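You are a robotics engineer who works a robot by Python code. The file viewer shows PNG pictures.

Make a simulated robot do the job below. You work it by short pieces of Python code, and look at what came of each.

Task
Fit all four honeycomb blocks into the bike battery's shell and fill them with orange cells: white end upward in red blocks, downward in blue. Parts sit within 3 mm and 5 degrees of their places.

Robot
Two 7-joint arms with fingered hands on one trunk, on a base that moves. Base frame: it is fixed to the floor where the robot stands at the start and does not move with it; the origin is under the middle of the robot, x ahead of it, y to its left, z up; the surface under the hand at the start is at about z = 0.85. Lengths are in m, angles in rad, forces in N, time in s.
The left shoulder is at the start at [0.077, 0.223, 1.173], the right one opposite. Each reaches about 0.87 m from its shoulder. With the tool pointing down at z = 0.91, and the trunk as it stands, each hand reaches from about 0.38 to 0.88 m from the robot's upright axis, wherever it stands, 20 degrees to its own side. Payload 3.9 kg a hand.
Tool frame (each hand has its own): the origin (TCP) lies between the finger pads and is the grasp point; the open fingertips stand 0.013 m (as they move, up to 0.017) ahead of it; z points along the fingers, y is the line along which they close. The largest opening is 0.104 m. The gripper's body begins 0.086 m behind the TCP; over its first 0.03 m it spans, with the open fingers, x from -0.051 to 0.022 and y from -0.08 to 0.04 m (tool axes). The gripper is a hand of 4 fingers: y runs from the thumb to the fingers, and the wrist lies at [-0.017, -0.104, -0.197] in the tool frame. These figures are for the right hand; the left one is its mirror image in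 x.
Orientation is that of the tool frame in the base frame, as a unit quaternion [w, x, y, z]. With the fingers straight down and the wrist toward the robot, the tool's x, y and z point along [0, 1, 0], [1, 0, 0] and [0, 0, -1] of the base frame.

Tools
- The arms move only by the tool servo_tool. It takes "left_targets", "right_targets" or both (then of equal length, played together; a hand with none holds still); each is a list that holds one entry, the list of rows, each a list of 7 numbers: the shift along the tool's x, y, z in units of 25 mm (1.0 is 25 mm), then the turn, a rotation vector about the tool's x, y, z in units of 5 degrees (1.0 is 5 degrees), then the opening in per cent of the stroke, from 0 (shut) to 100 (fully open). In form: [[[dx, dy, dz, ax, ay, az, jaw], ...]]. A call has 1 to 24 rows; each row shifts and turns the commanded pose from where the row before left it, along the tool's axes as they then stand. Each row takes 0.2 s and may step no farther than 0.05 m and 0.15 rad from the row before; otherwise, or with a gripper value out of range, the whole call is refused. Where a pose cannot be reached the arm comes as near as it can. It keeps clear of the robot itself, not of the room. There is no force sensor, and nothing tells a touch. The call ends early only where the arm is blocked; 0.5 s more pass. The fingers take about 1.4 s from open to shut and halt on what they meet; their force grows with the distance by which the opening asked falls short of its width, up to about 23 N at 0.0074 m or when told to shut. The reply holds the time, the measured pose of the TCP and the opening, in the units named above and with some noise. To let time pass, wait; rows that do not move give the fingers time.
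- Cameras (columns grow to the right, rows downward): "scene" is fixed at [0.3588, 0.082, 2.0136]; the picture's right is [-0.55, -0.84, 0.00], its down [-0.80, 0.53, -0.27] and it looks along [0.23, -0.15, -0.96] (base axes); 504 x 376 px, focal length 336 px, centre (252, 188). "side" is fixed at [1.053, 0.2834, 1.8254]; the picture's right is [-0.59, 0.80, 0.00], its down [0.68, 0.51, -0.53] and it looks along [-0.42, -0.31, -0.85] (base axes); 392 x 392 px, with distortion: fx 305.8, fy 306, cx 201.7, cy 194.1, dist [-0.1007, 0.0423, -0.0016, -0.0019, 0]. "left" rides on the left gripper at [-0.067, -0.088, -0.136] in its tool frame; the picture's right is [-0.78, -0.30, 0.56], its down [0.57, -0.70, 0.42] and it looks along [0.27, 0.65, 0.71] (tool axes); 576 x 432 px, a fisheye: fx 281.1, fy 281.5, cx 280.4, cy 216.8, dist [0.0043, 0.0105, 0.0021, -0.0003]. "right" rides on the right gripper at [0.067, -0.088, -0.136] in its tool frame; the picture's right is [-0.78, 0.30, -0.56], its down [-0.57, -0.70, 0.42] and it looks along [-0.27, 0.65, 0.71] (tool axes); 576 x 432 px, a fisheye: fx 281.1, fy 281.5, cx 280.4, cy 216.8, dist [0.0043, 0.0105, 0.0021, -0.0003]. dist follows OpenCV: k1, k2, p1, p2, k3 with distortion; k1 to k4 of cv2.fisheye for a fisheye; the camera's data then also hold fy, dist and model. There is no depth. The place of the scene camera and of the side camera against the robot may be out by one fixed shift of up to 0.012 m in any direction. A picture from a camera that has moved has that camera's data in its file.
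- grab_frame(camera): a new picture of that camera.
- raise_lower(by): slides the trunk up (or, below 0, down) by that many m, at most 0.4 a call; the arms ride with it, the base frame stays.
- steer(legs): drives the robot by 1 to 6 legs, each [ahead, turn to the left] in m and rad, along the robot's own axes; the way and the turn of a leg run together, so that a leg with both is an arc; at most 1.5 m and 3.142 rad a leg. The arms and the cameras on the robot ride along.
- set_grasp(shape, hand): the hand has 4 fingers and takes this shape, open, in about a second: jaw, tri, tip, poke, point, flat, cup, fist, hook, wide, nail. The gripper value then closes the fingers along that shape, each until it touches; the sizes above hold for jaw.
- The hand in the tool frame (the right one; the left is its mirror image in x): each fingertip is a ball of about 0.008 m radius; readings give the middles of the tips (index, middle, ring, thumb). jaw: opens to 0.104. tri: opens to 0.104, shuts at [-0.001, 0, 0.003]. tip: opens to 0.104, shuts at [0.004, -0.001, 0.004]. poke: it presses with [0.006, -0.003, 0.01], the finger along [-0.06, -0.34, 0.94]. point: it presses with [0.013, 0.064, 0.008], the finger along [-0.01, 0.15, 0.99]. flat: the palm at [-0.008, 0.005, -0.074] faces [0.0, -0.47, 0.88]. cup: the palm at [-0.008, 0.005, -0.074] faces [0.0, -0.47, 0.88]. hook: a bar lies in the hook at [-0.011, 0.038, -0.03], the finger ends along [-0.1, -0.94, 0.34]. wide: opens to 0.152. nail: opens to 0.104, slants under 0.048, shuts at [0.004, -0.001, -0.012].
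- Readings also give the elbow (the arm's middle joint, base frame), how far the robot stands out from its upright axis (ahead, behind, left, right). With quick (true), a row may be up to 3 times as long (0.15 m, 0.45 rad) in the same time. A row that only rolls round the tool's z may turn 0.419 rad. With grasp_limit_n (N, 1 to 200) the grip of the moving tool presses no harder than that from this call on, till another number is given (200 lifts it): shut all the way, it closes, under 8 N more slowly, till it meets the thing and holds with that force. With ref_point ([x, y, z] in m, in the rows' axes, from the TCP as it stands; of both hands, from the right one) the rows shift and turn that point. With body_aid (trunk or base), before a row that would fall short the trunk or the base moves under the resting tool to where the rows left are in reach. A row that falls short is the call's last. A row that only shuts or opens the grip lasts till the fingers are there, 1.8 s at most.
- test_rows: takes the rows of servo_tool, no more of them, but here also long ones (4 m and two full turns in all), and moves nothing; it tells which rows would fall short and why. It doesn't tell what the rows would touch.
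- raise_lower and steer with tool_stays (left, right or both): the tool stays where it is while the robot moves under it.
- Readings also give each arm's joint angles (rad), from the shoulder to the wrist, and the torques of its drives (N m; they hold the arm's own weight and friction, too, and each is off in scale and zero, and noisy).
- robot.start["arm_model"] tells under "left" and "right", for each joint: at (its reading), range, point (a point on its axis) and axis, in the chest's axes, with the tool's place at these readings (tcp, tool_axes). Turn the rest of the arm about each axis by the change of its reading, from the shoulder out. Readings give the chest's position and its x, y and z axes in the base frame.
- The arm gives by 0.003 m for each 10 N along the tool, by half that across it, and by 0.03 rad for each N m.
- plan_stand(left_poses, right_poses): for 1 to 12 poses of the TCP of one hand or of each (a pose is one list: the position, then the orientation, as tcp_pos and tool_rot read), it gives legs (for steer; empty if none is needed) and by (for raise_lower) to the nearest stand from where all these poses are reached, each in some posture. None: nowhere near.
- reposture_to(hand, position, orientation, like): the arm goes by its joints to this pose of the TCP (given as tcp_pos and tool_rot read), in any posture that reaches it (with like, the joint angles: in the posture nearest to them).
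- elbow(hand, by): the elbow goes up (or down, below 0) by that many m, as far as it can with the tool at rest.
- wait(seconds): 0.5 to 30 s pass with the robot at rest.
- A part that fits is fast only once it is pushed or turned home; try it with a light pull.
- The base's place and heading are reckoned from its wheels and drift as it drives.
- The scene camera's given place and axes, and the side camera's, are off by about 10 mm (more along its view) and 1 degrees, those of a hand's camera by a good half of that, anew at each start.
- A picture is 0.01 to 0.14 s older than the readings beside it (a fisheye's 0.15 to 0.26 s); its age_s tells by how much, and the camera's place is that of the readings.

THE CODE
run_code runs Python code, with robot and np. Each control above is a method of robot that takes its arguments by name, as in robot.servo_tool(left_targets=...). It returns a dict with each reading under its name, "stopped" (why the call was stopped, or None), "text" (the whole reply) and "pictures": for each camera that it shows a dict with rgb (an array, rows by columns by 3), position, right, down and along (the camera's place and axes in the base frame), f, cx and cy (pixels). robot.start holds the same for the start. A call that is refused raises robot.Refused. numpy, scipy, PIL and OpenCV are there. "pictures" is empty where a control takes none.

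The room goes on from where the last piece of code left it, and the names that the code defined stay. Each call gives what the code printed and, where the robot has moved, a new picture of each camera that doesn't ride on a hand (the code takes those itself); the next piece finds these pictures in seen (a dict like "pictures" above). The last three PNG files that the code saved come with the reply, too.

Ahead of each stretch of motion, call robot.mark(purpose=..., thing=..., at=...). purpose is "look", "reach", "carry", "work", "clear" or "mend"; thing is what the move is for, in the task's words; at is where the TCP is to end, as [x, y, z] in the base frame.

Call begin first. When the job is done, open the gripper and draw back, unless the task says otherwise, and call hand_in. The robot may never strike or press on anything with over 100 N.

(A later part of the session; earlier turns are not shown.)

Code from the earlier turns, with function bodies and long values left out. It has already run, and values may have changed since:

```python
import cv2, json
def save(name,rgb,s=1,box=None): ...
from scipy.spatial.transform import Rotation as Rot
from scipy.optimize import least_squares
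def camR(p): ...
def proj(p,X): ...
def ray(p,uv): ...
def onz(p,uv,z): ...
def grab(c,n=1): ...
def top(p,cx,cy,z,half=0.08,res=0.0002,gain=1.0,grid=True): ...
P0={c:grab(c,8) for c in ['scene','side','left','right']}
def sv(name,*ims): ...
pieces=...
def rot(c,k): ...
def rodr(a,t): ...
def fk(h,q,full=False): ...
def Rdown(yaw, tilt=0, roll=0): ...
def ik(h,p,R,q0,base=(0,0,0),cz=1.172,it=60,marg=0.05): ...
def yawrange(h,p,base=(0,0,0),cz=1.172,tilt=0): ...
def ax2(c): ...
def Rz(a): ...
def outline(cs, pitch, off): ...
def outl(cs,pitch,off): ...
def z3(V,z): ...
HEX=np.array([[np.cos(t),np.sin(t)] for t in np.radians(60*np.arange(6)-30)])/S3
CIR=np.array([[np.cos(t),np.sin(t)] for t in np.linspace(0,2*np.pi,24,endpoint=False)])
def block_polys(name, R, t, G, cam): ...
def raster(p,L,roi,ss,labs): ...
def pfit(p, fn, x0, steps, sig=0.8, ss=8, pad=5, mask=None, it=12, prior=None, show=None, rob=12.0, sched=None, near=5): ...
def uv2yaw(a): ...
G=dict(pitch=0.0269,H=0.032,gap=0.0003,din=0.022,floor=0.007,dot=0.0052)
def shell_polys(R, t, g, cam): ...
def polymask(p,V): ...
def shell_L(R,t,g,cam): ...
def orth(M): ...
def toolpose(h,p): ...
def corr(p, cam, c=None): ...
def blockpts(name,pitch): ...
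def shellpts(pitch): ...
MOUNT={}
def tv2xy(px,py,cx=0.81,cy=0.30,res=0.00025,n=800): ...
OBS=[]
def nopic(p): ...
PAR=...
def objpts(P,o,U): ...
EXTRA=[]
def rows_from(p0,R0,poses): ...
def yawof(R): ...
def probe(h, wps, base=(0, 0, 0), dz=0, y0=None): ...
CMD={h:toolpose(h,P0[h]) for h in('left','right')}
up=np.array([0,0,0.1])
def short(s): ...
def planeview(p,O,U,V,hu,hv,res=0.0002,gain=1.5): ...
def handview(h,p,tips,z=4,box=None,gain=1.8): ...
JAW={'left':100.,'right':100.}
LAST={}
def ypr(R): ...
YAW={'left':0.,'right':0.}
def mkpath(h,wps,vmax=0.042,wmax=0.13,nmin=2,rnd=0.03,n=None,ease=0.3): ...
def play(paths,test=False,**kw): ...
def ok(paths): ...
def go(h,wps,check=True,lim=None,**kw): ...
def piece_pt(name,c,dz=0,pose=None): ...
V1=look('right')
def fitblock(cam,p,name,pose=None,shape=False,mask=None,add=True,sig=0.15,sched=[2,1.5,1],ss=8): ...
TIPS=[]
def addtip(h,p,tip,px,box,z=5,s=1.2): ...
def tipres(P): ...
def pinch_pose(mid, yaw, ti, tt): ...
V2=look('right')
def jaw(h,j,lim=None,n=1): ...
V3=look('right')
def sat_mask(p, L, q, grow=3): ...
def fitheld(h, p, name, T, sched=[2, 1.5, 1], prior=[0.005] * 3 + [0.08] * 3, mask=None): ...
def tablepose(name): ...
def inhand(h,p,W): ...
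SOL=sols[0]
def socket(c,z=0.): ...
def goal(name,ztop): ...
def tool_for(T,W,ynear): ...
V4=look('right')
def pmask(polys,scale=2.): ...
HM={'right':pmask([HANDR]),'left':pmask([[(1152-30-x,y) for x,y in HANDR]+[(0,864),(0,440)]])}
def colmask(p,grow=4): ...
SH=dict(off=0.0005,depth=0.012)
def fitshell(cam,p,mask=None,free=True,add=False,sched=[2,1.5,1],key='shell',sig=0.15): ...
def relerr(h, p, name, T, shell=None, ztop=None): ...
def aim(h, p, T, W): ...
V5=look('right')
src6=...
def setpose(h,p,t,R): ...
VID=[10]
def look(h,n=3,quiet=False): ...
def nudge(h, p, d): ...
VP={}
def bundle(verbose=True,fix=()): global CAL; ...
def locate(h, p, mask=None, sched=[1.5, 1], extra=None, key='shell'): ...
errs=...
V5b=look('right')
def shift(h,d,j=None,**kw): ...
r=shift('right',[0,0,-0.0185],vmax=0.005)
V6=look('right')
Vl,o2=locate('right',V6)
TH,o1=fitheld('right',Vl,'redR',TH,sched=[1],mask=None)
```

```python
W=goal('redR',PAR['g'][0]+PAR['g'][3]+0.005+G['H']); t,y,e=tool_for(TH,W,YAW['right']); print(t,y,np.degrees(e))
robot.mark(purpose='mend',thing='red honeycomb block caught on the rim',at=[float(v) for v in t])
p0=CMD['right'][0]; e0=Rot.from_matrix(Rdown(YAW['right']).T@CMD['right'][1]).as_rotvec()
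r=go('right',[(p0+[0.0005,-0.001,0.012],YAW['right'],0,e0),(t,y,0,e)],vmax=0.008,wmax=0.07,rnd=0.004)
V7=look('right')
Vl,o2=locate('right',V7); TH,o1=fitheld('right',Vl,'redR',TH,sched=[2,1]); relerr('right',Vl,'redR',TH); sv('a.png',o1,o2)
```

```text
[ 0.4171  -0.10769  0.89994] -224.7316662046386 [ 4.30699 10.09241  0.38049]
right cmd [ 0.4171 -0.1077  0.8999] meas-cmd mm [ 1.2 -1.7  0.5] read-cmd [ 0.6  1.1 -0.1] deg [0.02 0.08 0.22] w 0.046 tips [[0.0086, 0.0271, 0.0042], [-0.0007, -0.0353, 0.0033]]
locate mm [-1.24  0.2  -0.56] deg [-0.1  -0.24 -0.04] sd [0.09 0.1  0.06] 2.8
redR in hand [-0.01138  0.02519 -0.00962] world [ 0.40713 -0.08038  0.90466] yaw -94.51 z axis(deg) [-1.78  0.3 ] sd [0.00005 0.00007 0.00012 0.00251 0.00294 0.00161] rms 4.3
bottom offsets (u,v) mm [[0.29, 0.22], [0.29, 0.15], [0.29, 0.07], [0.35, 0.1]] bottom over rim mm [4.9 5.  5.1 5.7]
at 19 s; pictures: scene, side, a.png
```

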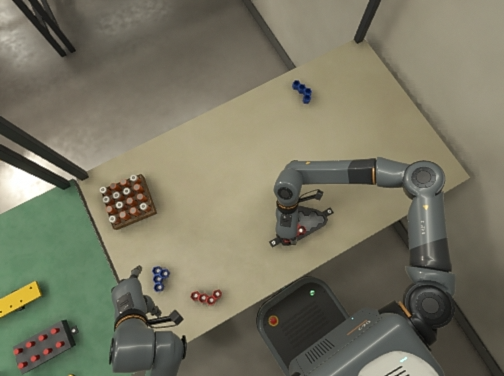

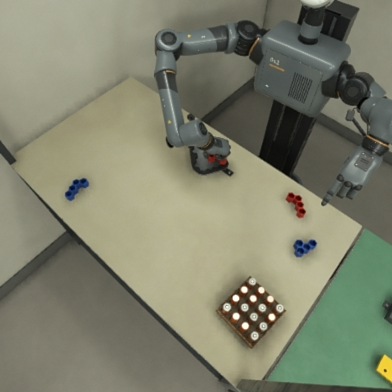

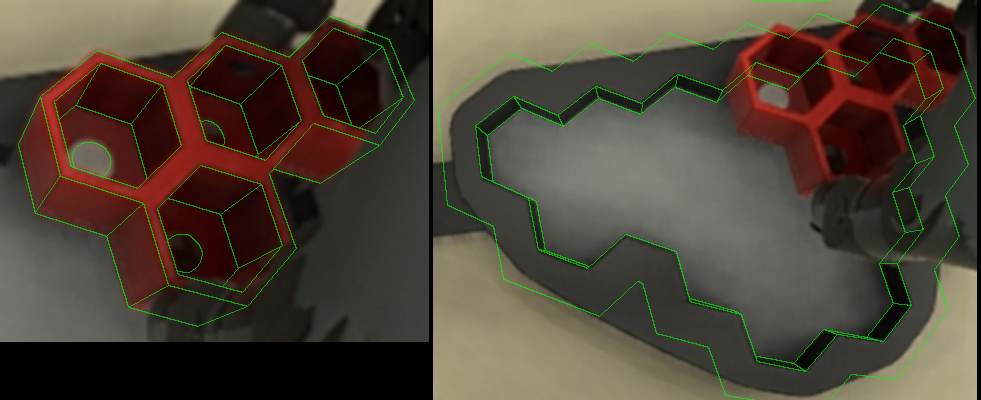

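```python
def block_polys(name,R,t,G,cam):
    cs=pieces[name]; p=G['pitch']; H=G['H']; W=lambda V:V@R.T+t; c=R.T@(cam-t)
    V,K=outl(cs,p,-G['gap']); L=[]; walls=[]
    for i in range(len(V)):
        a,b=V[i],V[(i+1)%len(V)]; n=np.array([b[1]-a[1],a[0]-b[0]])
        if n@(c[:2]-a)>0: walls.append((-np.linalg.norm((a+b)/2-c[:2]),np.array([[*a,0],[*b,0],[*b,-H],[*a,-H]]),'o%d'%K[i]))
    for cc in cs:
        m=ax2(cc)*p; h=m+HEX*G['din']; hb=m+HEX*(G['din']-G.get('taper',0)); zf=-H+G['floor']
        L.append((W(z3(h,zf)),'floor')); L.append((W(z3(m+CIR*G['dot'],zf+G.get('doth',0))),'dot'))
        for i in range(6):
            a,b=h[i],h[(i+1)%6]; n=-np.array([b[1]-a[1],a[0]-b[0]])
            if n@(c[:2]-a)>0: walls.append((-np.linalg.norm((a+b)/2-c[:2]),np.array([[*a,0],[*b,0],[*hb[(i+1)%6],zf],[*hb[i],zf]]),'i%d'%i))
    walls.sort(key=lambda w:w[0]); L+=[(W(w[1]),w[2]) for w in walls]
    L.append(([W(z3(V,0))]+[W(z3(ax2(cc)*p+HEX*G['din'],0)) for cc in cs],'top'))
    return L
def fitshape(h,p,name,T,sig=0.8,tiltprior=0.08):
    q=corr(p,h); t,R=toolpose(h,p); c=np.r_[ax2(pieces[name]).mean(0)*G['pitch'],-0.005]; keys=['H','floor','din','gap','dot','taper']
    def fn(x):
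        Rb=Rot.from_rotvec(x[3:6]).as_matrix()@T[1]; tb=T[0]+T[1]@c+x[:3]-Rb@c
        return q,block_polys(name,R@Rb,t+R@tb,dict(G,**dict(zip(keys,x[6:]))),q['position'])
    x0=np.r_[np.zeros(6),[G.get(k,0) for k in keys]]
    x,sd,rms,ov=pfit(q,fn,x0,[2.5e-4]*3+[0.008]*3+[5e-4,6e-4,3e-4,2e-4,3e-4,5e-4],sig=sig,it=25,mask=sat_mask(p,fn(x0)[1],q)*HM[h],prior=[.005]*3+[tiltprior]*2+[.08]+[.005]*6)
    print('sig',sig,'d mm',(x[:3]*1e3).round(2),'deg',np.degrees(x[3:6]).round(2),dict(zip(keys,(x[6:]*1e3).round(2))),(sd[6:]*1e3).round(2),round(float(rms),2)); return ov
ims=[]
for s in (0.5,0.7,0.9): ov=fitshape('right',V7,'redR',TH,s)
ims.append(ov)
T5,_=fitheld('right',V5,'redR',inhand('right',V3,tablepose('redR')))
ims.append(fitshape('right',V5,'redR',T5,0.7)); fitshape('right',V4,'redR',T5,0.7)
ims.append(fitshape('right',V2,'redR',inhand('right',V2,tablepose('redR')),0.7,1e-4)); fitshape('right',V3,'redR',inhand('right',V3,tablepose('redR')),0.7,1e-4); fitshape('right',V1,'redR',inhand('right',V1,tablepose('redR')),0.7,1e-4)
sv('a.png',*ims); save('b.png',np.clip(V7['rgb']*2.0,0,255),9,(190,215,340,345))
```

```text
sig 0.5 d mm [-0.02 -0.18 -0.29] deg [-0.1  -0.33  0.1 ] {'H': np.float64(26.32), 'floor': np.float64(2.33), 'din': np.float64(21.96), 'gap': np.float64(0.17), 'dot': np.float64(4.7), 'taper': np.float64(-0.28)} [0.26 0.38 0.04 0.04 0.35 0.14] 3.85
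sig 0.7 d mm [-0.02 -0.14 -0.27] deg [-0.14 -0.38  0.09] {'H': np.float64(26.61), 'floor': np.float64(2.46), 'din': np.float64(21.96), 'gap': np.float64(0.18), 'dot': np.float64(4.72), 'taper': np.float64(-0.35)} [0.29 0.42 0.04 0.04 0.35 0.15] 3.73
sig 0.9 d mm [ 0.08 -0.32 -0.5 ] deg [ 0.21 -0.33  0.12] {'H': np.float64(26.19), 'floor': np.float64(2.17), 'din': np.float64(21.99), 'gap': np.float64(0.24), 'dot': np.float64(4.73), 'taper': np.float64(-0.37)} [0.33 0.47 0.04 0.05 0.4  0.16] 3.76
redR in hand [-0.01363  0.02638 -0.00227] world [ 0.40754 -0.07996  0.90438] yaw -94.48 z axis(deg) [0.02 0.06] sd [0.00006 0.00008 0.00012 0.00159 0.00186 0.00106] rms 4.2
sig 0.7 d mm [-0.31  0.3   0.42] deg [-0.24 -0.37  0.17] {'H': np.float64(27.4), 'floor': np.float64(3.24), 'din': np.float64(21.87), 'gap': np.float64(0.19), 'dot': np.float64(5.18), 'taper': np.float64(-0.34)} [0.19 0.32 0.03 0.04 0.61 0.11] 3.42
sig 0.7 d mm [-0.15  0.1   0.1 ] deg [-0.11 -0.3   0.11] {'H': np.float64(27.41), 'floor': np.float64(3.79), 'din': np.float64(21.86), 'gap': np.float64(0.25), 'dot': np.float64(4.99), 'taper': np.float64(-0.1)} [0.16 0.34 0.04 0.04 0.75 0.12] 3.81
sig 0.7 d mm [-0.12 -0.24 -0.68] deg [-0.   -0.   -0.05] {'H': np.float64(26.93), 'floor': np.float64(16.2), 'din': np.float64(21.81), 'gap': np.float64(0.31), 'dot': np.float64(3.17), 'taper': np.float64(0.72)} [0.13 0.31 0.04 0.03 0.45 0.26] 3.64
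sig 0.7 d mm [-0.3  -3.05  0.49] deg [-0.  -0.  -1.1] {'H': np.float64(27.07), 'floor': np.float64(14.57), 'din': np.float64(21.9), 'gap': np.float64(0.36), 'dot': np.float64(0.12), 'taper': np.float64(-0.13)} [0.12 0.2  0.05 0.04 0.55 0.07] 3.63
sig 0.7 d mm [-0.6  -1.87  0.6 ] deg [ 0.   -0.   -0.01] {'H': np.float64(27.4), 'floor': np.float64(12.66), 'din': np.float64(21.69), 'gap': np.float64(0.17), 'dot': np.float64(3.45), 'taper': np.float64(0.17)} [0.31 0.69 0.07 0.04 0.48 0.23] 4.16
at 19 s; pictures: a.png, b.png
```

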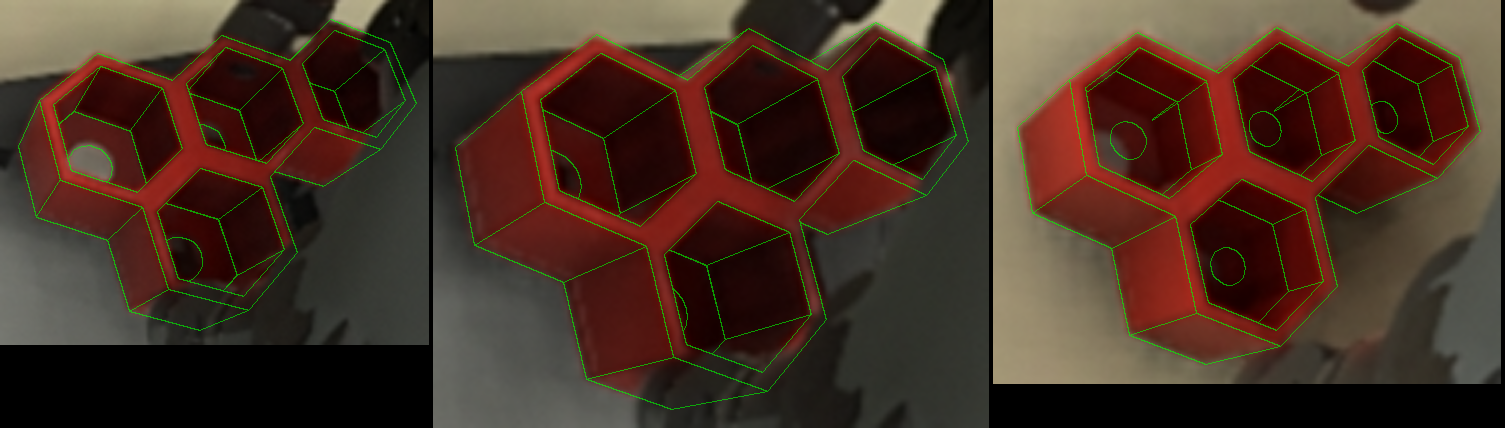

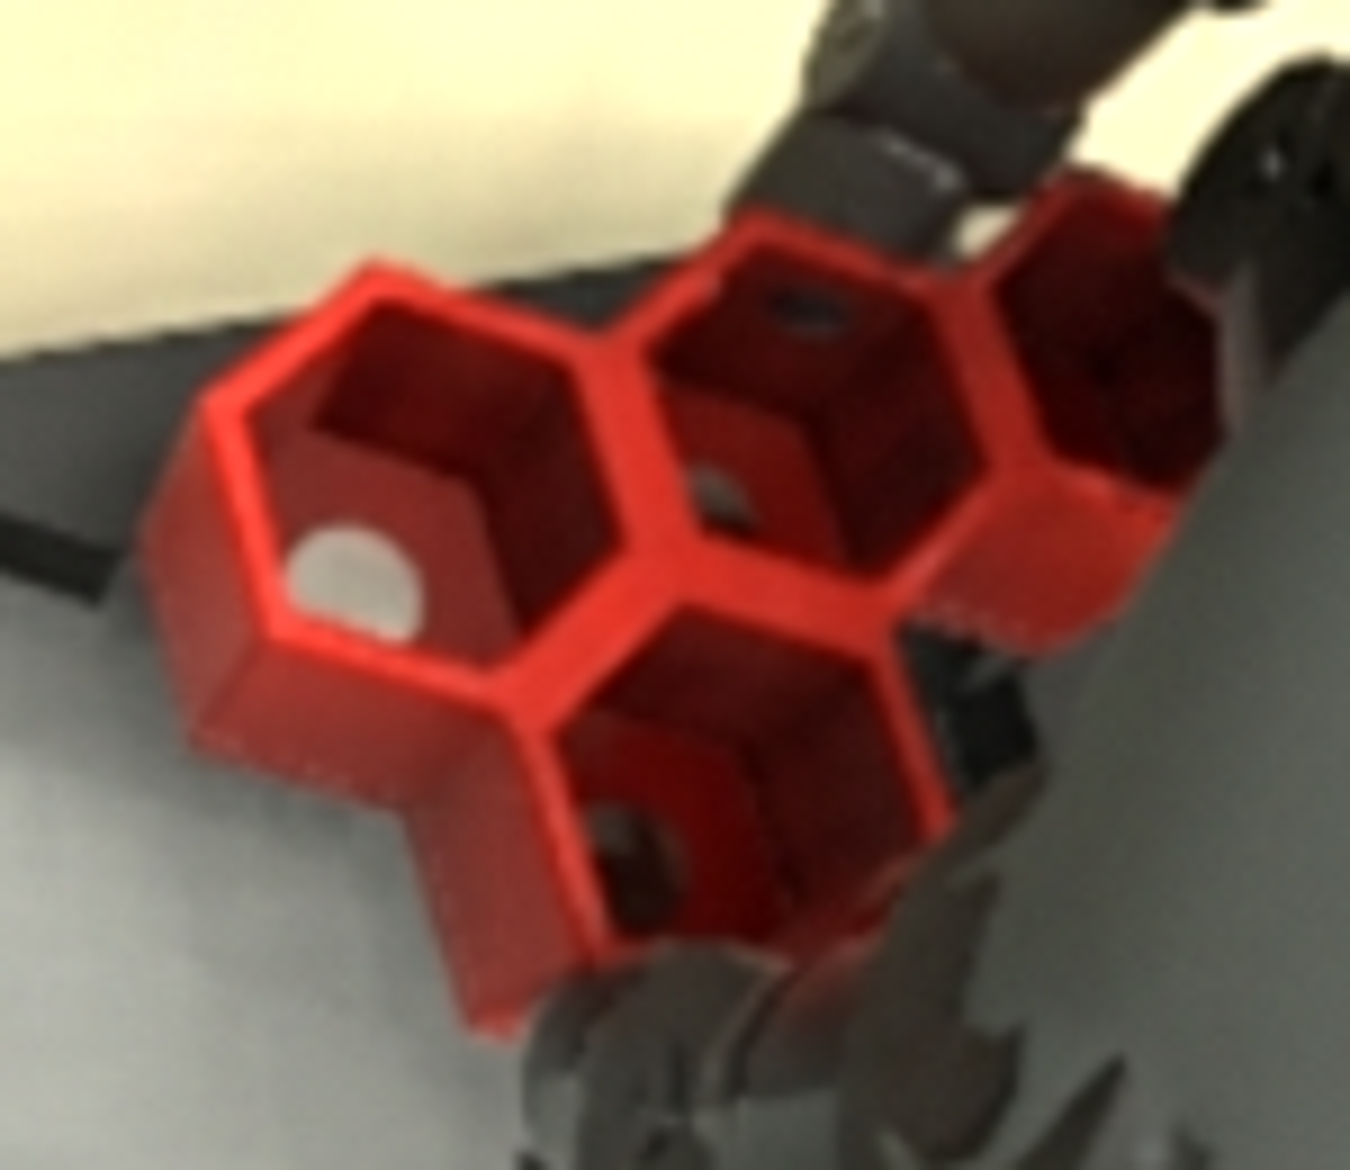

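```python
G.update(H=0.027,floor=0.0028,din=0.0219,gap=0.00025,dot=0.0048)
def check(h,name,T,sched=[1],mask=None,n=3):
    V=look(h,n); Vl,o2=locate(h,V,mask=mask); T,o1=fitheld(h,Vl,name,T,sched=sched,mask=HM[h]); relerr(h,Vl,name,T); sv('a.png',o1,o2); return V,Vl,T
Vl,o2=locate('right',V7); TH,o1=fitheld('right',Vl,'redR',TH,sched=[1],mask=HM['right']); relerr('right',Vl,'redR',TH)
def suv(u,v,z=0): return Rz(PAR['shell'][2])@np.array([u,v,z])/1000
ZR=PAR['g'][0]+PAR['g'][3]
W=goal('redR',ZR+0.0008+G['H']); W=(W[0]+suv(0.6,0.3),W[1]); t,y,e=aim('right',Vl,TH,W); print((t-CMD['right'][0])*1000,y-YAW['right'],np.degrees(e))
r=go('right',[(t,y,0,e)],vmax=0.004,wmax=0.02)
V8,Vl,TH=check('right','redR',TH)
```

```text
locate mm [-1.24  0.2  -0.56] deg [-0.1  -0.24 -0.04] sd [0.09 0.1  0.06] 2.8
redR in hand [-0.01125  0.02493 -0.01026] world [ 0.40726 -0.08054  0.90532] yaw -94.51 z axis(deg) [-1.69 -0.09] sd [0.00005 0.00008 0.00012 0.00221 0.00259 0.0016 ] rms 3.7
bottom offsets (u,v) mm [[0.26, 0.31], [0.26, 0.23], [0.26, 0.16], [0.33, 0.19]] bottom over rim mm [5.6 5.5 5.4 6.1]
[ 0.65195 -0.28169 -4.97662] 0.24340954300203066 [ 3.17081 11.34472  0.31503]
right cmd [ 0.4178 -0.108   0.895 ] meas-cmd mm [ 0.8 -3.5  1.5] read-cmd [ 1.2  2.1 -0.5] deg [ 0.16  0.29 -0.2 ] w 0.046 tips [[0.0086, 0.0271, 0.0042], [-0.0007, -0.0353, 0.0033]]
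locate mm [-0.51  0.22 -0.12] deg [-0.16 -0.2   0.29] sd [0.08 0.1  0.06] 3.0
redR in hand [-0.01131  0.02494 -0.01024] world [ 0.40847 -0.08119  0.90095] yaw -94.1 z axis(deg) [-0.12  0.03] sd [0.00005 0.00007 0.0001  0.00218 0.00243 0.00146] rms 3.6
bottom offsets (u,v) mm [[0.92, 0.83], [0.92, 0.94], [0.92, 1.06], [0.82, 1.0]] bottom over rim mm [1.2 1.2 1.2 1.2]
at 21 s; pictures: scene, side, a.png
```

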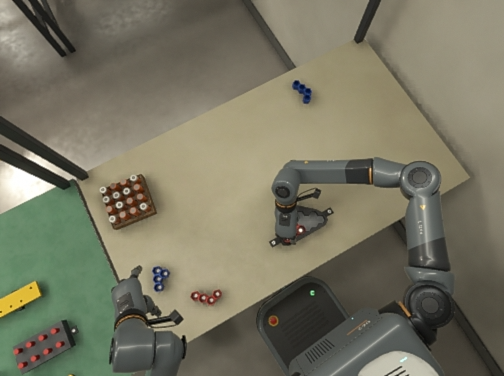

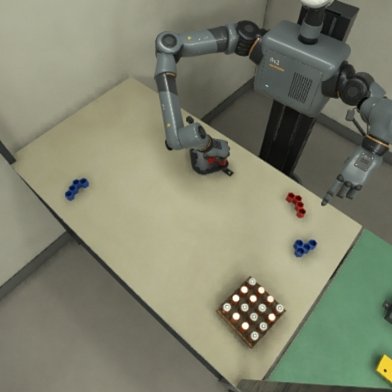

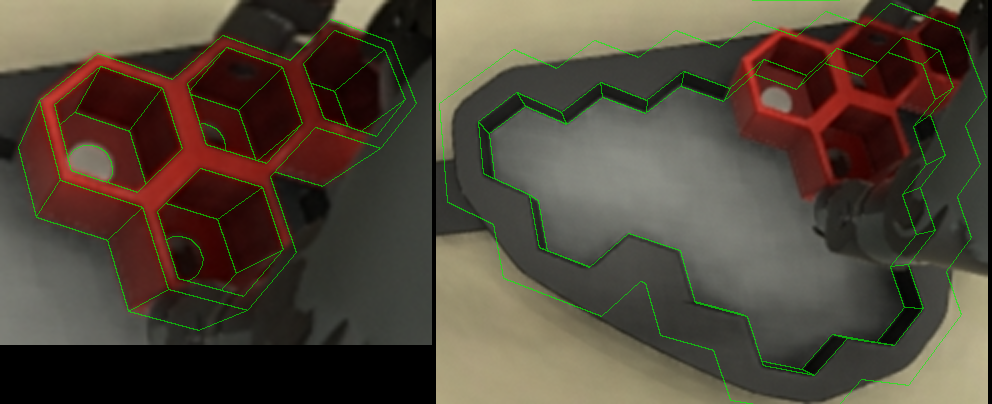

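```python
r=shift('right',suv(0.25,-0.2,-4.2),vmax=0.003)
V9,Vl,TH=check('right','redR',TH)
```

```text
right cmd [ 0.4175 -0.1082  0.8908] meas-cmd mm [ 0.8 -2.8  2.6] read-cmd [ 0.3  1.3 -0.1] deg [ 0.16  0.23 -0.09] w 0.046 tips [[0.0086, 0.0271, 0.0042], [-0.0007, -0.0353, 0.0033]]
locate mm [-1.11  0.05  0.91] deg [-0.14 -0.33  0.2 ] sd [0.09 0.08 0.05] 3.1
redR in hand [-0.01128  0.02492 -0.01029] world [ 0.40793 -0.08149  0.89774] yaw -94.17 z axis(deg) [-0.1  -0.02] sd [0.00004 0.00007 0.00009 0.00219 0.00252 0.00155] rms 3.6
bottom offsets (u,v) mm [[1.25, 0.3], [1.25, 0.38], [1.25, 0.46], [1.18, 0.42]] bottom over rim mm [-2.  -2.  -2.1 -2. ]
at 21 s; pictures: scene, side, a.png
```

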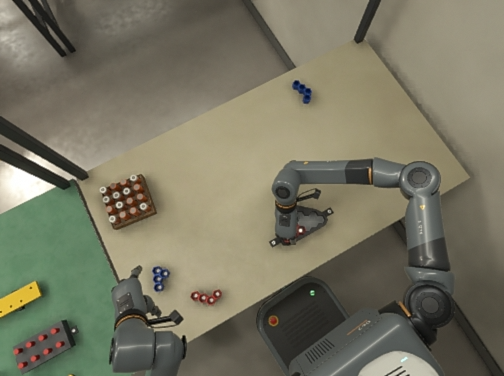

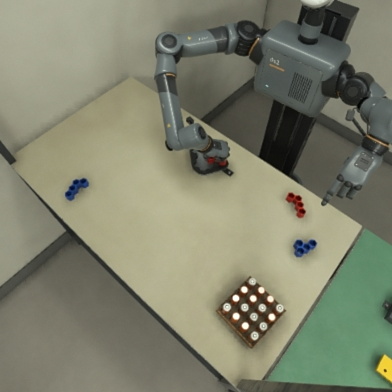

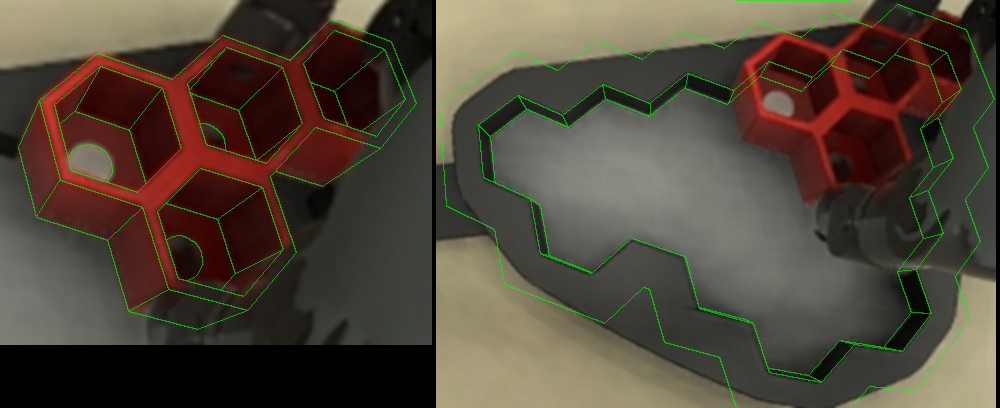

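```python
robot.mark(purpose='carry',thing='red honeycomb block into the shell',at=[float(v) for v in CMD['right'][0]+suv(-1.1,-0.3,-8)])
r=shift('right',suv(-1.1,-0.3,-8),vmax=0.003)
V10,Vl,TH=check('right','redR',TH)
```

```text
right cmd [ 0.4173 -0.1071  0.8828] meas-cmd mm [ 1.9 -2.7  1.7] read-cmd [ 0.9 -0.8  0.8] deg [ 0.14  0.19 -0.11] w 0.0459 tips [[0.0086, 0.0271, 0.0042], [-0.0007, -0.0353, 0.0033]]
locate mm [-0.52 -0.87  0.83] deg [-0.18 -0.25  0.19] sd [0.08 0.08 0.04] 3.2
redR in hand [-0.01131  0.02496 -0.01028] world [ 0.40816 -0.08133  0.88967] yaw -94.15 z axis(deg) [ 0.25 -0.03] sd [0.00005 0.00007 0.0001  0.00223 0.00235 0.00137] rms 3.3
bottom offsets (u,v) mm [[1.07, 0.36], [1.07, 0.45], [1.07, 0.55], [0.99, 0.5]] bottom over rim mm [-10.1 -10.1 -10.1 -10.2]
at 23 s; pictures: scene, side, a.png
```

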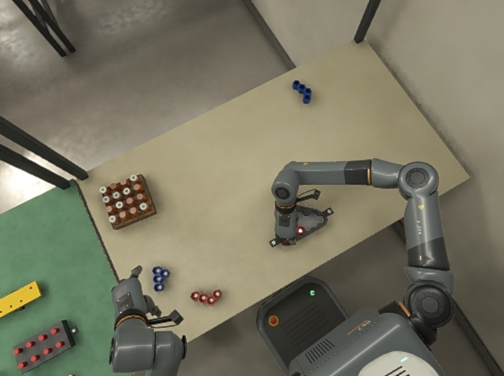

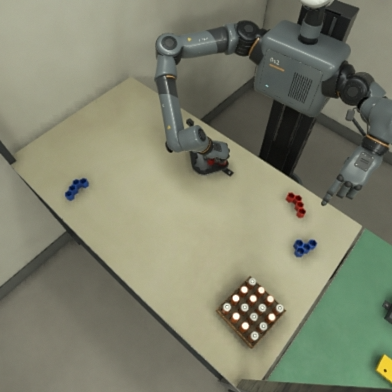

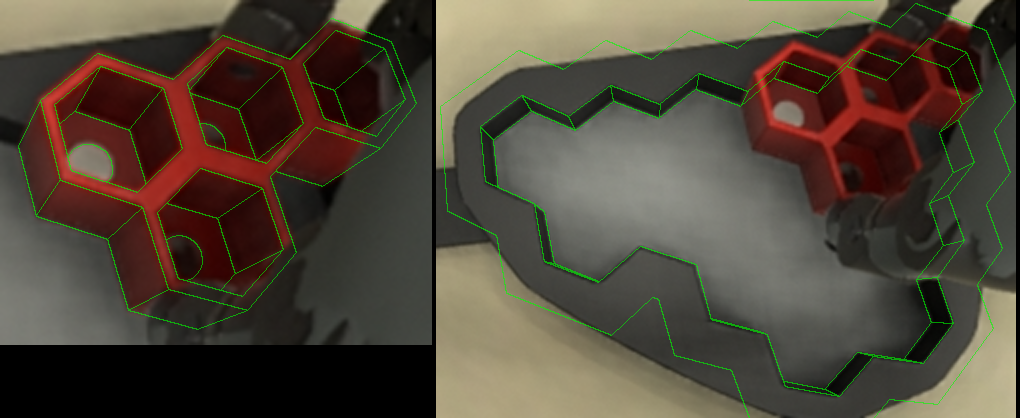

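```python
r=shift('right',suv(-1.5,-0.6,-0.8),vmax=0.003)
V11,Vl,TH=check('right','redR',TH); print(r['right_joint torques'])
```

```text
right cmd [ 0.4168 -0.1055  0.882 ] meas-cmd mm [ 1.8 -2.2  1.6] read-cmd [0.8 0.  1.9] deg [ 0.18  0.22 -0.22] w 0.046 tips [[0.0086, 0.0271, 0.0042], [0.0003, -0.035, 0.0017]]
locate mm [-0.24 -1.04  1.33] deg [-0.12 -0.27  0.23] sd [0.06 0.08 0.05] 3.2
redR in hand [-0.01118  0.02485 -0.00993] world [ 0.40791 -0.08012  0.8891 ] yaw -94.57 z axis(deg) [0.29 0.86] sd [0.00005 0.00007 0.00011 0.00191 0.00259 0.0014 ] rms 3.4
bottom offsets (u,v) mm [[0.31, 0.03], [0.3, -0.07], [0.3, -0.18], [0.39, -0.13]] bottom over rim mm [-10.7 -10.3  -9.8 -10.1]
[14.85, 4.75, 9.73, 0.92, 1.54, -0.22, 0.08]
at 23 s; pictures: scene, side, a.png
```

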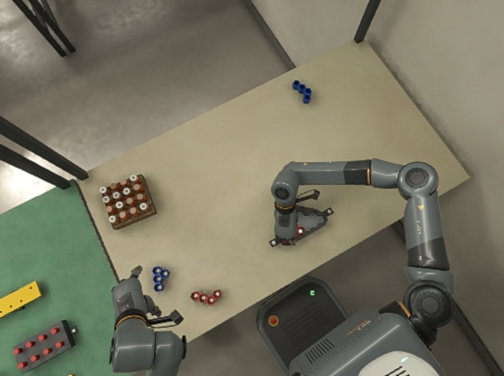

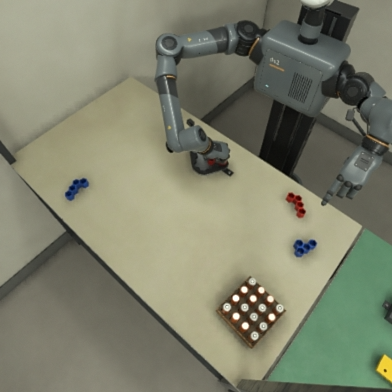

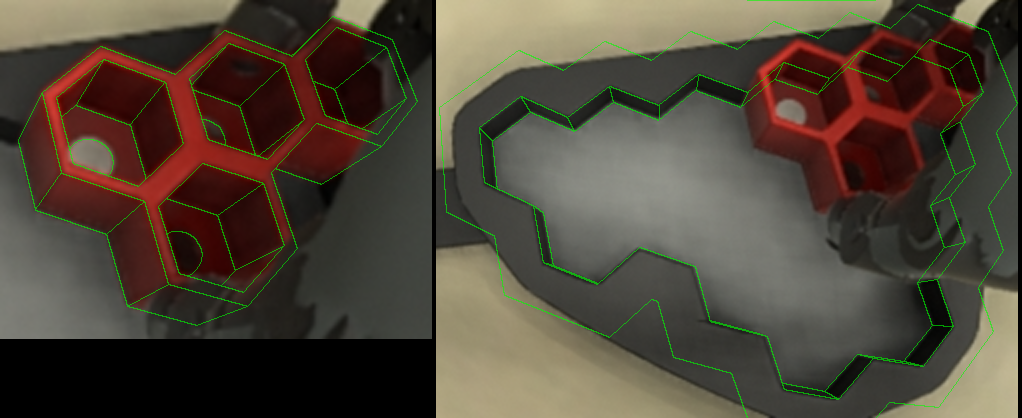

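```python
robot.mark(purpose='clear',thing='red honeycomb block',at=[float(v) for v in CMD['right'][0]+[0,0,0.06]])
r=jaw('right',60)
V12=look('right'); Vl,o2=locate('right',V12)
T_,o1=fitheld('right',Vl,'redR',inhand('right',Vl,goal('redR',ZR-SH['depth']+G['H'])),sched=[2,1],mask=HM['right']); relerr('right',Vl,'redR',T_)
sv('a.png',o1,cv2.resize(np.clip(V12['rgb'][200:400,120:380]*1.7,0,255).astype(np.uint8),None,fx=4,fy=4,interpolation=cv2.INTER_CUBIC))
```

```text
right cmd [ 0.4168 -0.1055  0.882 ] meas-cmd mm [ 0.4 -3.   1.9] read-cmd [1.2 0.4 1.2] deg [ 0.21  0.16 -0.1 ] w 0.0649 tips [[0.0097, 0.039, 0.0041], [-0.0002, -0.0395, 0.003]]
locate mm [-0.13 -0.16  0.36] deg [-0.08 -0.21  0.16] sd [0.09 0.08 0.05] 3.1
redR in hand [-0.01017  0.02447 -0.0082 ] world [ 0.4074  -0.08037  0.88674] yaw -93.67 z axis(deg) [ 0.27 -0.6 ] sd [0.00004 0.00006 0.00009 0.00192 0.00207 0.00125] rms 3.1
bottom offsets (u,v) mm [[-0.09, -0.5], [-0.1, -0.18], [-0.1, 0.13], [-0.37, -0.03]] bottom over rim mm [-13.  -13.3 -13.6 -13.6]
at 25 s; pictures: scene, side, a.png
```

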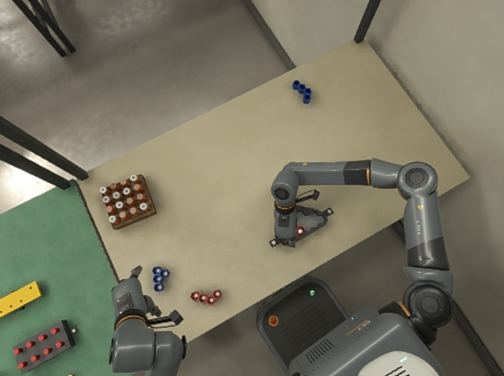

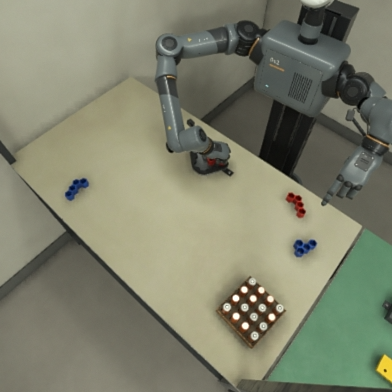

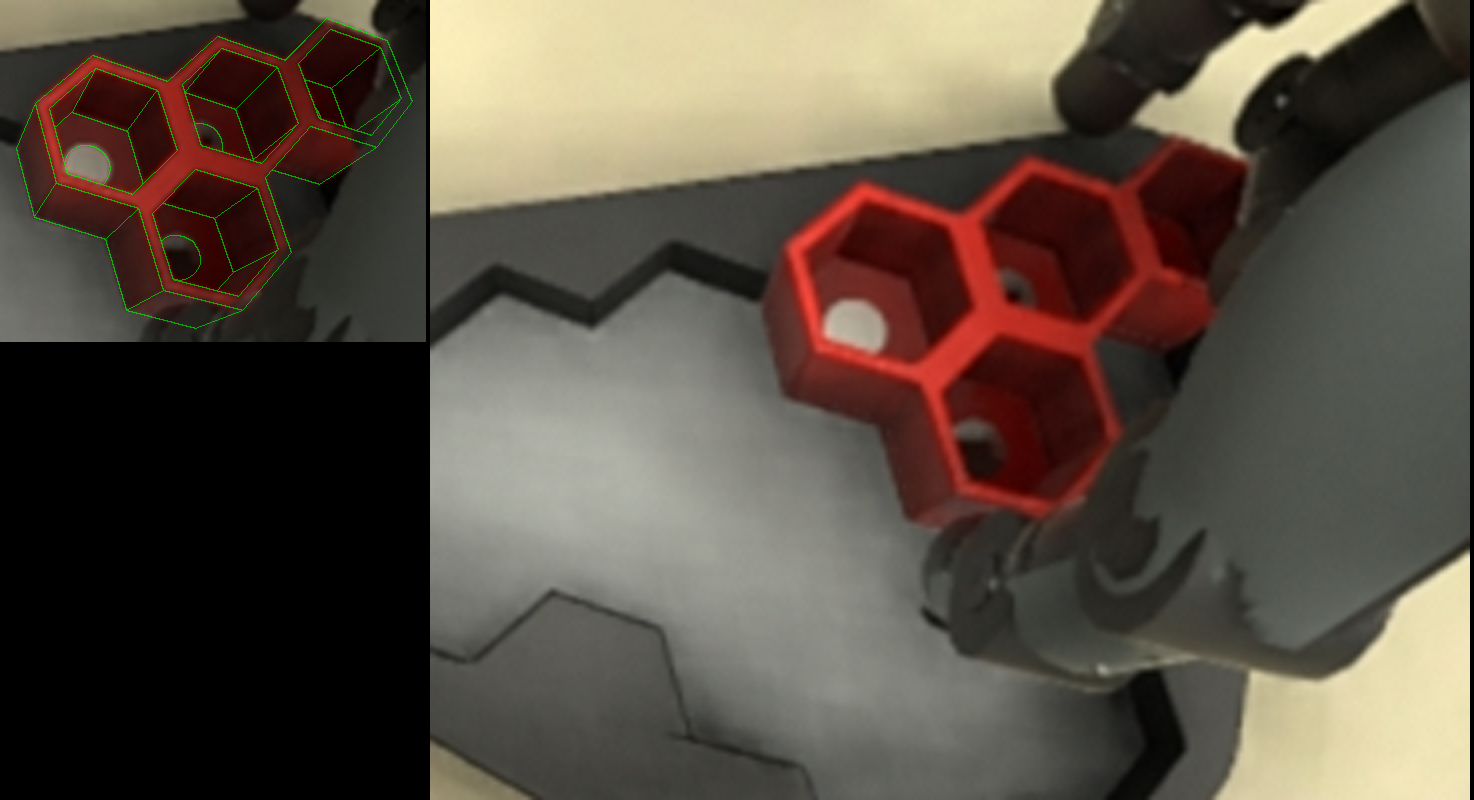

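```python
print(pieces['blueL'],SOL['blueL'])
g=piece_pt('blueL',(1.5,-0.5),-0.006); yy=np.degrees(PAR['blueL'][2])-60
tgL,yL=pinch_pose(g,yy,(-0.0094,0.0300,0.004),(0.0,-0.0340,0.0033)); print(tgL,yL)
print(short(probe('left',[(tgL+up,yL),(tgL,yL),(tgL+up,yL),(socket((0.5,2),0.97),yL-11),(socket((0.5,2),0.883),yL-11)])))
p0=CMD['right'][0]; e0=Rot.from_matrix(Rdown(YAW['right']).T@CMD['right'][1]).as_rotvec()
pr=mkpath('right',[(p0+[0,0,0.06],YAW['right'],60,e0),(np.array([0.62,-0.42,1.0]),-35,45)],rnd=0.03)
plft=mkpath('left',[(tgL+[0,0.0,0.10],yL,64)],n=len(pr)); print(len(pr))
robot.mark(purpose='reach',thing='blue honeycomb block on the left',at=[float(v) for v in tgL])
pa={'right':pr,'left':plft}; ok(pa); r=play(pa)
L1=look('left'); R1=look('right'); print(r['left_joint angles'],r['right_joint angles'])
sv('a.png',cv2.resize(np.clip(L1['rgb']*1.2,0,255).astype(np.uint8),None,fx=1.6,fy=1.6),cv2.resize(np.clip(R1['rgb']*1.2,0,255).astype(np.uint8),None,fx=1.6,fy=1.6))
```

```text
[(0, 0), (1, 0), (2, 0), (2, -1)] (1, [(0, 1), (0, 2), (0, 3), (1, 2)])
[0.53801 0.33473 0.87855] -75.1133943209027
left hand would fall short: row 4, 5 (row 4: the arm would meet the other arm; short by 0.073 m and 0.035 rad; another posture of the arm reaches the last pose; with body_aid the robot looks for a place from which the rows are in 
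31
left cmd [0.538  0.3347 0.9786] meas-cmd mm [-0.4  0.2  0.9] read-cmd [-0.5 -1.  -0.7] deg [ 0.09 -0.05  0.04] w 0.0655 tips [[-0.0097, 0.0392, 0.0041], [-0.0015, -0.0414, 0.0028]]
right cmd [ 0.62 -0.42  1.  ] meas-cmd mm [ 2.2  0.1 -0.7] read-cmd [-0.1 -1.5 -0.3] deg [ 0.1  -0.    0.06] w 0.0472 tips [[0.0089, 0.03, 0.004], [0.0001, -0.032, 0.0026]]
[0.433, 0.997, 0.016, 1.742, 1.639, -1.686, -0.843] [1.737, 1.552, -1.855, 1.52, -1.777, 0.983, -2.098]
at 32 s; pictures: scene, side, a.png
```

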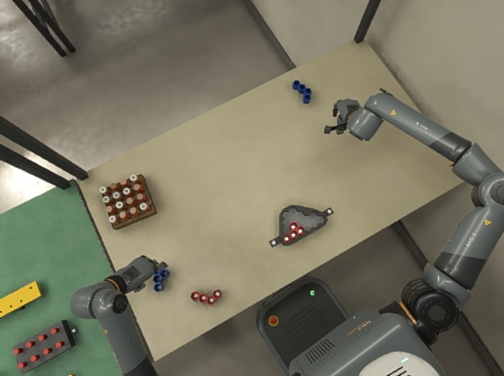

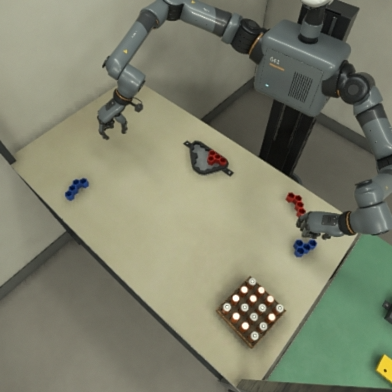

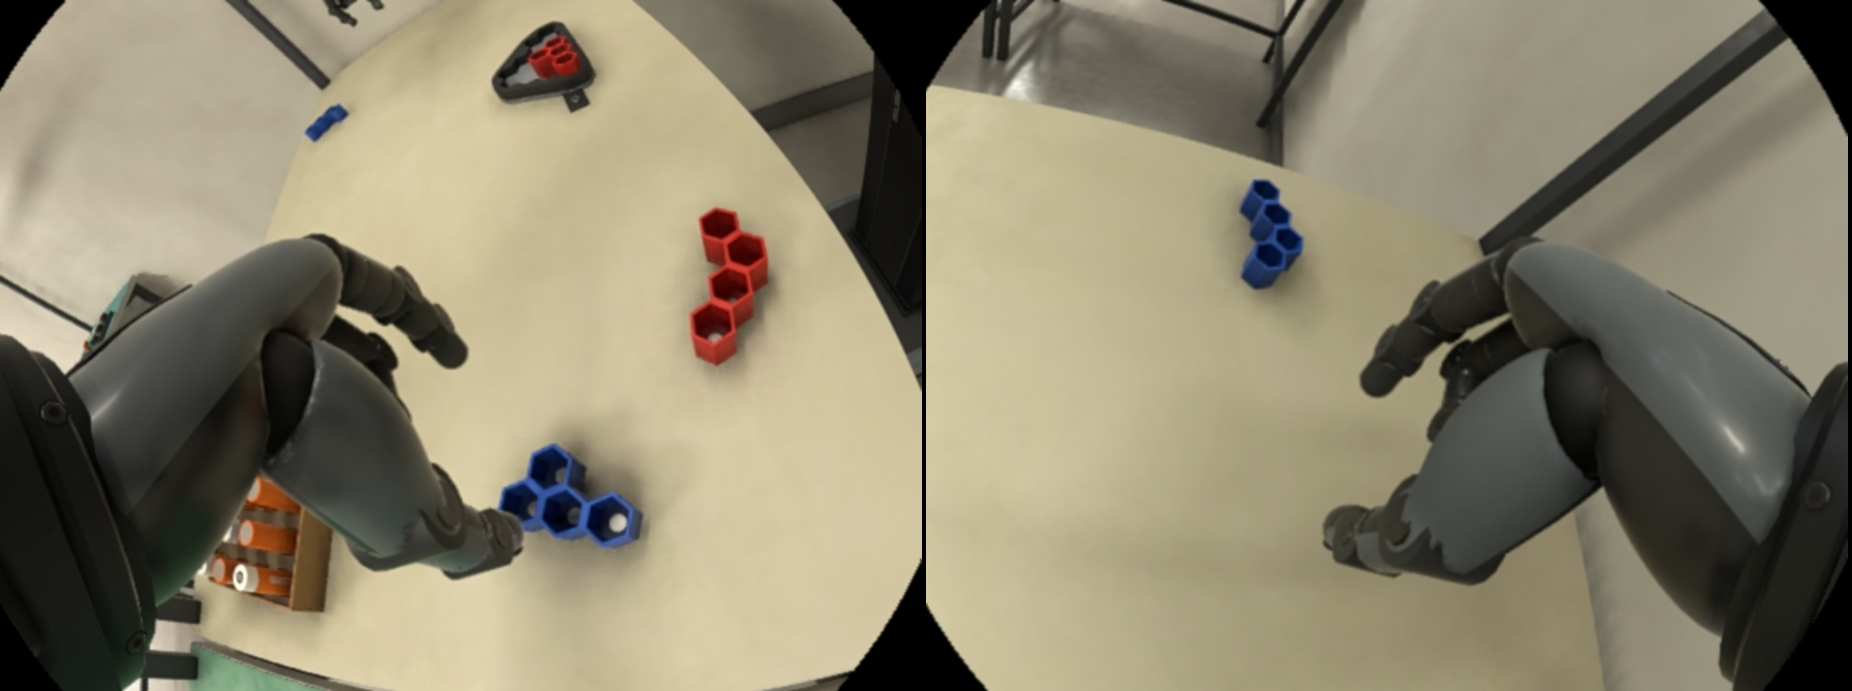

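```python
HANDL=[(0,415),(60,450),(220,360),(400,285),(450,300),(520,335),(565,390),(595,440),(575,470),(530,450),(505,490),(555,570),(600,630),(645,630),(665,670),(640,710),(560,730),(450,720),(330,610),(200,780),(170,864),(0,864)]
HM['left']=pmask([HANDL])
x1,o1=fitblock('left',L1,'blueL',mask=HM['left']); x2,o2=fitblock('left',L1,'redL'); x3,o3=fitblock('right',R1,'blueR')
bundle(); sv('a.png',o1,o2,o3); sv('b.png',handview('left',L1,L1['tips'][[0,3]],5,(200,150,360,380)),handview('right',R1,R1['tips'][[0,3]],5,(220,150,380,380)))
```

```text
left blueL [ 0.50775  0.36462 -0.41211  0.02676] deg -23.61 sd [0.00004 0.00004 0.00117 0.00003] rms 5.5
left redL [ 0.41985  0.27883 -2.40815  0.02671] deg -137.98 sd [0.00004 0.00004 0.00097 0.00003] rms 5.4
right blueR [ 0.8717  -0.44598 -2.82286  0.02696] deg -161.74 sd [0.00008 0.00006 0.00133 0.00003] rms 4.0
left [-0.00457 -0.00409 -0.00025 -0.00881  0.00504 -0.00207] +- [0.00111 0.00107 0.00123 0.00272 0.00289 0.00194]
right [-0.00052 -0.00171  0.00526  0.01284 -0.00077 -0.0032 ] +- [0.0006  0.00051 0.00077 0.00162 0.00182 0.00172]
g [0.85364 0.02692 0.03577 0.01848 0.07075] +- [0.00099 0.00005 0.00011 0.00055 0.00074]
blueL [ 0.50728  0.36026 -0.40975] +- [0.00098 0.00096 0.0032 ]
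redL [ 0.41899  0.27385 -2.409  ] +- [0.00087 0.00091 0.00272]
blueR [ 0.87049 -0.44736 -2.83146] +- [0.00069 0.00074 0.00318]
redR [ 0.62639 -0.62562  1.24811] +- [0.00059 0.00062 0.00281]
shell [ 0.40769 -0.07982 -1.64721] +- [0.00036 0.00043 0.00195]
crate [ 0.77262  0.36955 -0.17529] +- [0.00124 0.00098 0.00298]
{6: [-0.8, 0.8, -0.3, 0.7, 0.7, -0.6], 7: [-0.2, 0.1, -0.4, 0.1, 0.5, -0.7], 1: [1.7, -0.3, 1.2, -0.0, -0.9, 0.3], 2: [0.4, 0.4, -0.4, 0.2, -0.1, 0.1], 4: [0.2, -0.1, -0.4, 0.0, -0.2, 1.1], 5: [0.3, -0.4, 0.9, -0.1, 0.0, -0.7], 19: [-0.7, -2.5, 0.6, -0.9, 0.6, 0.7], 20: [-0.6, -0.9, -0.2, -0.3, 0.4, -0.7]}
[('le', 'crate', 0.13), ('ri', 'crate', 0.15), ('ri', 'shell', 0.05), ('le', 'blueL', 0.05), ('le', 'redL', 0.02), ('ri', 'redR', 0.07), ('ri', 'blueR', 0.04), ('ri', 'redR', 0.02), ('ri', 'shell', 0.08), ('ri', 'shell', 0.05), ('le', 'blueL', 0.09), ('le', 'redL', 0.08), ('ri', 'blueR', 0.11)]
at 32 s; pictures: a.png, b.png
```

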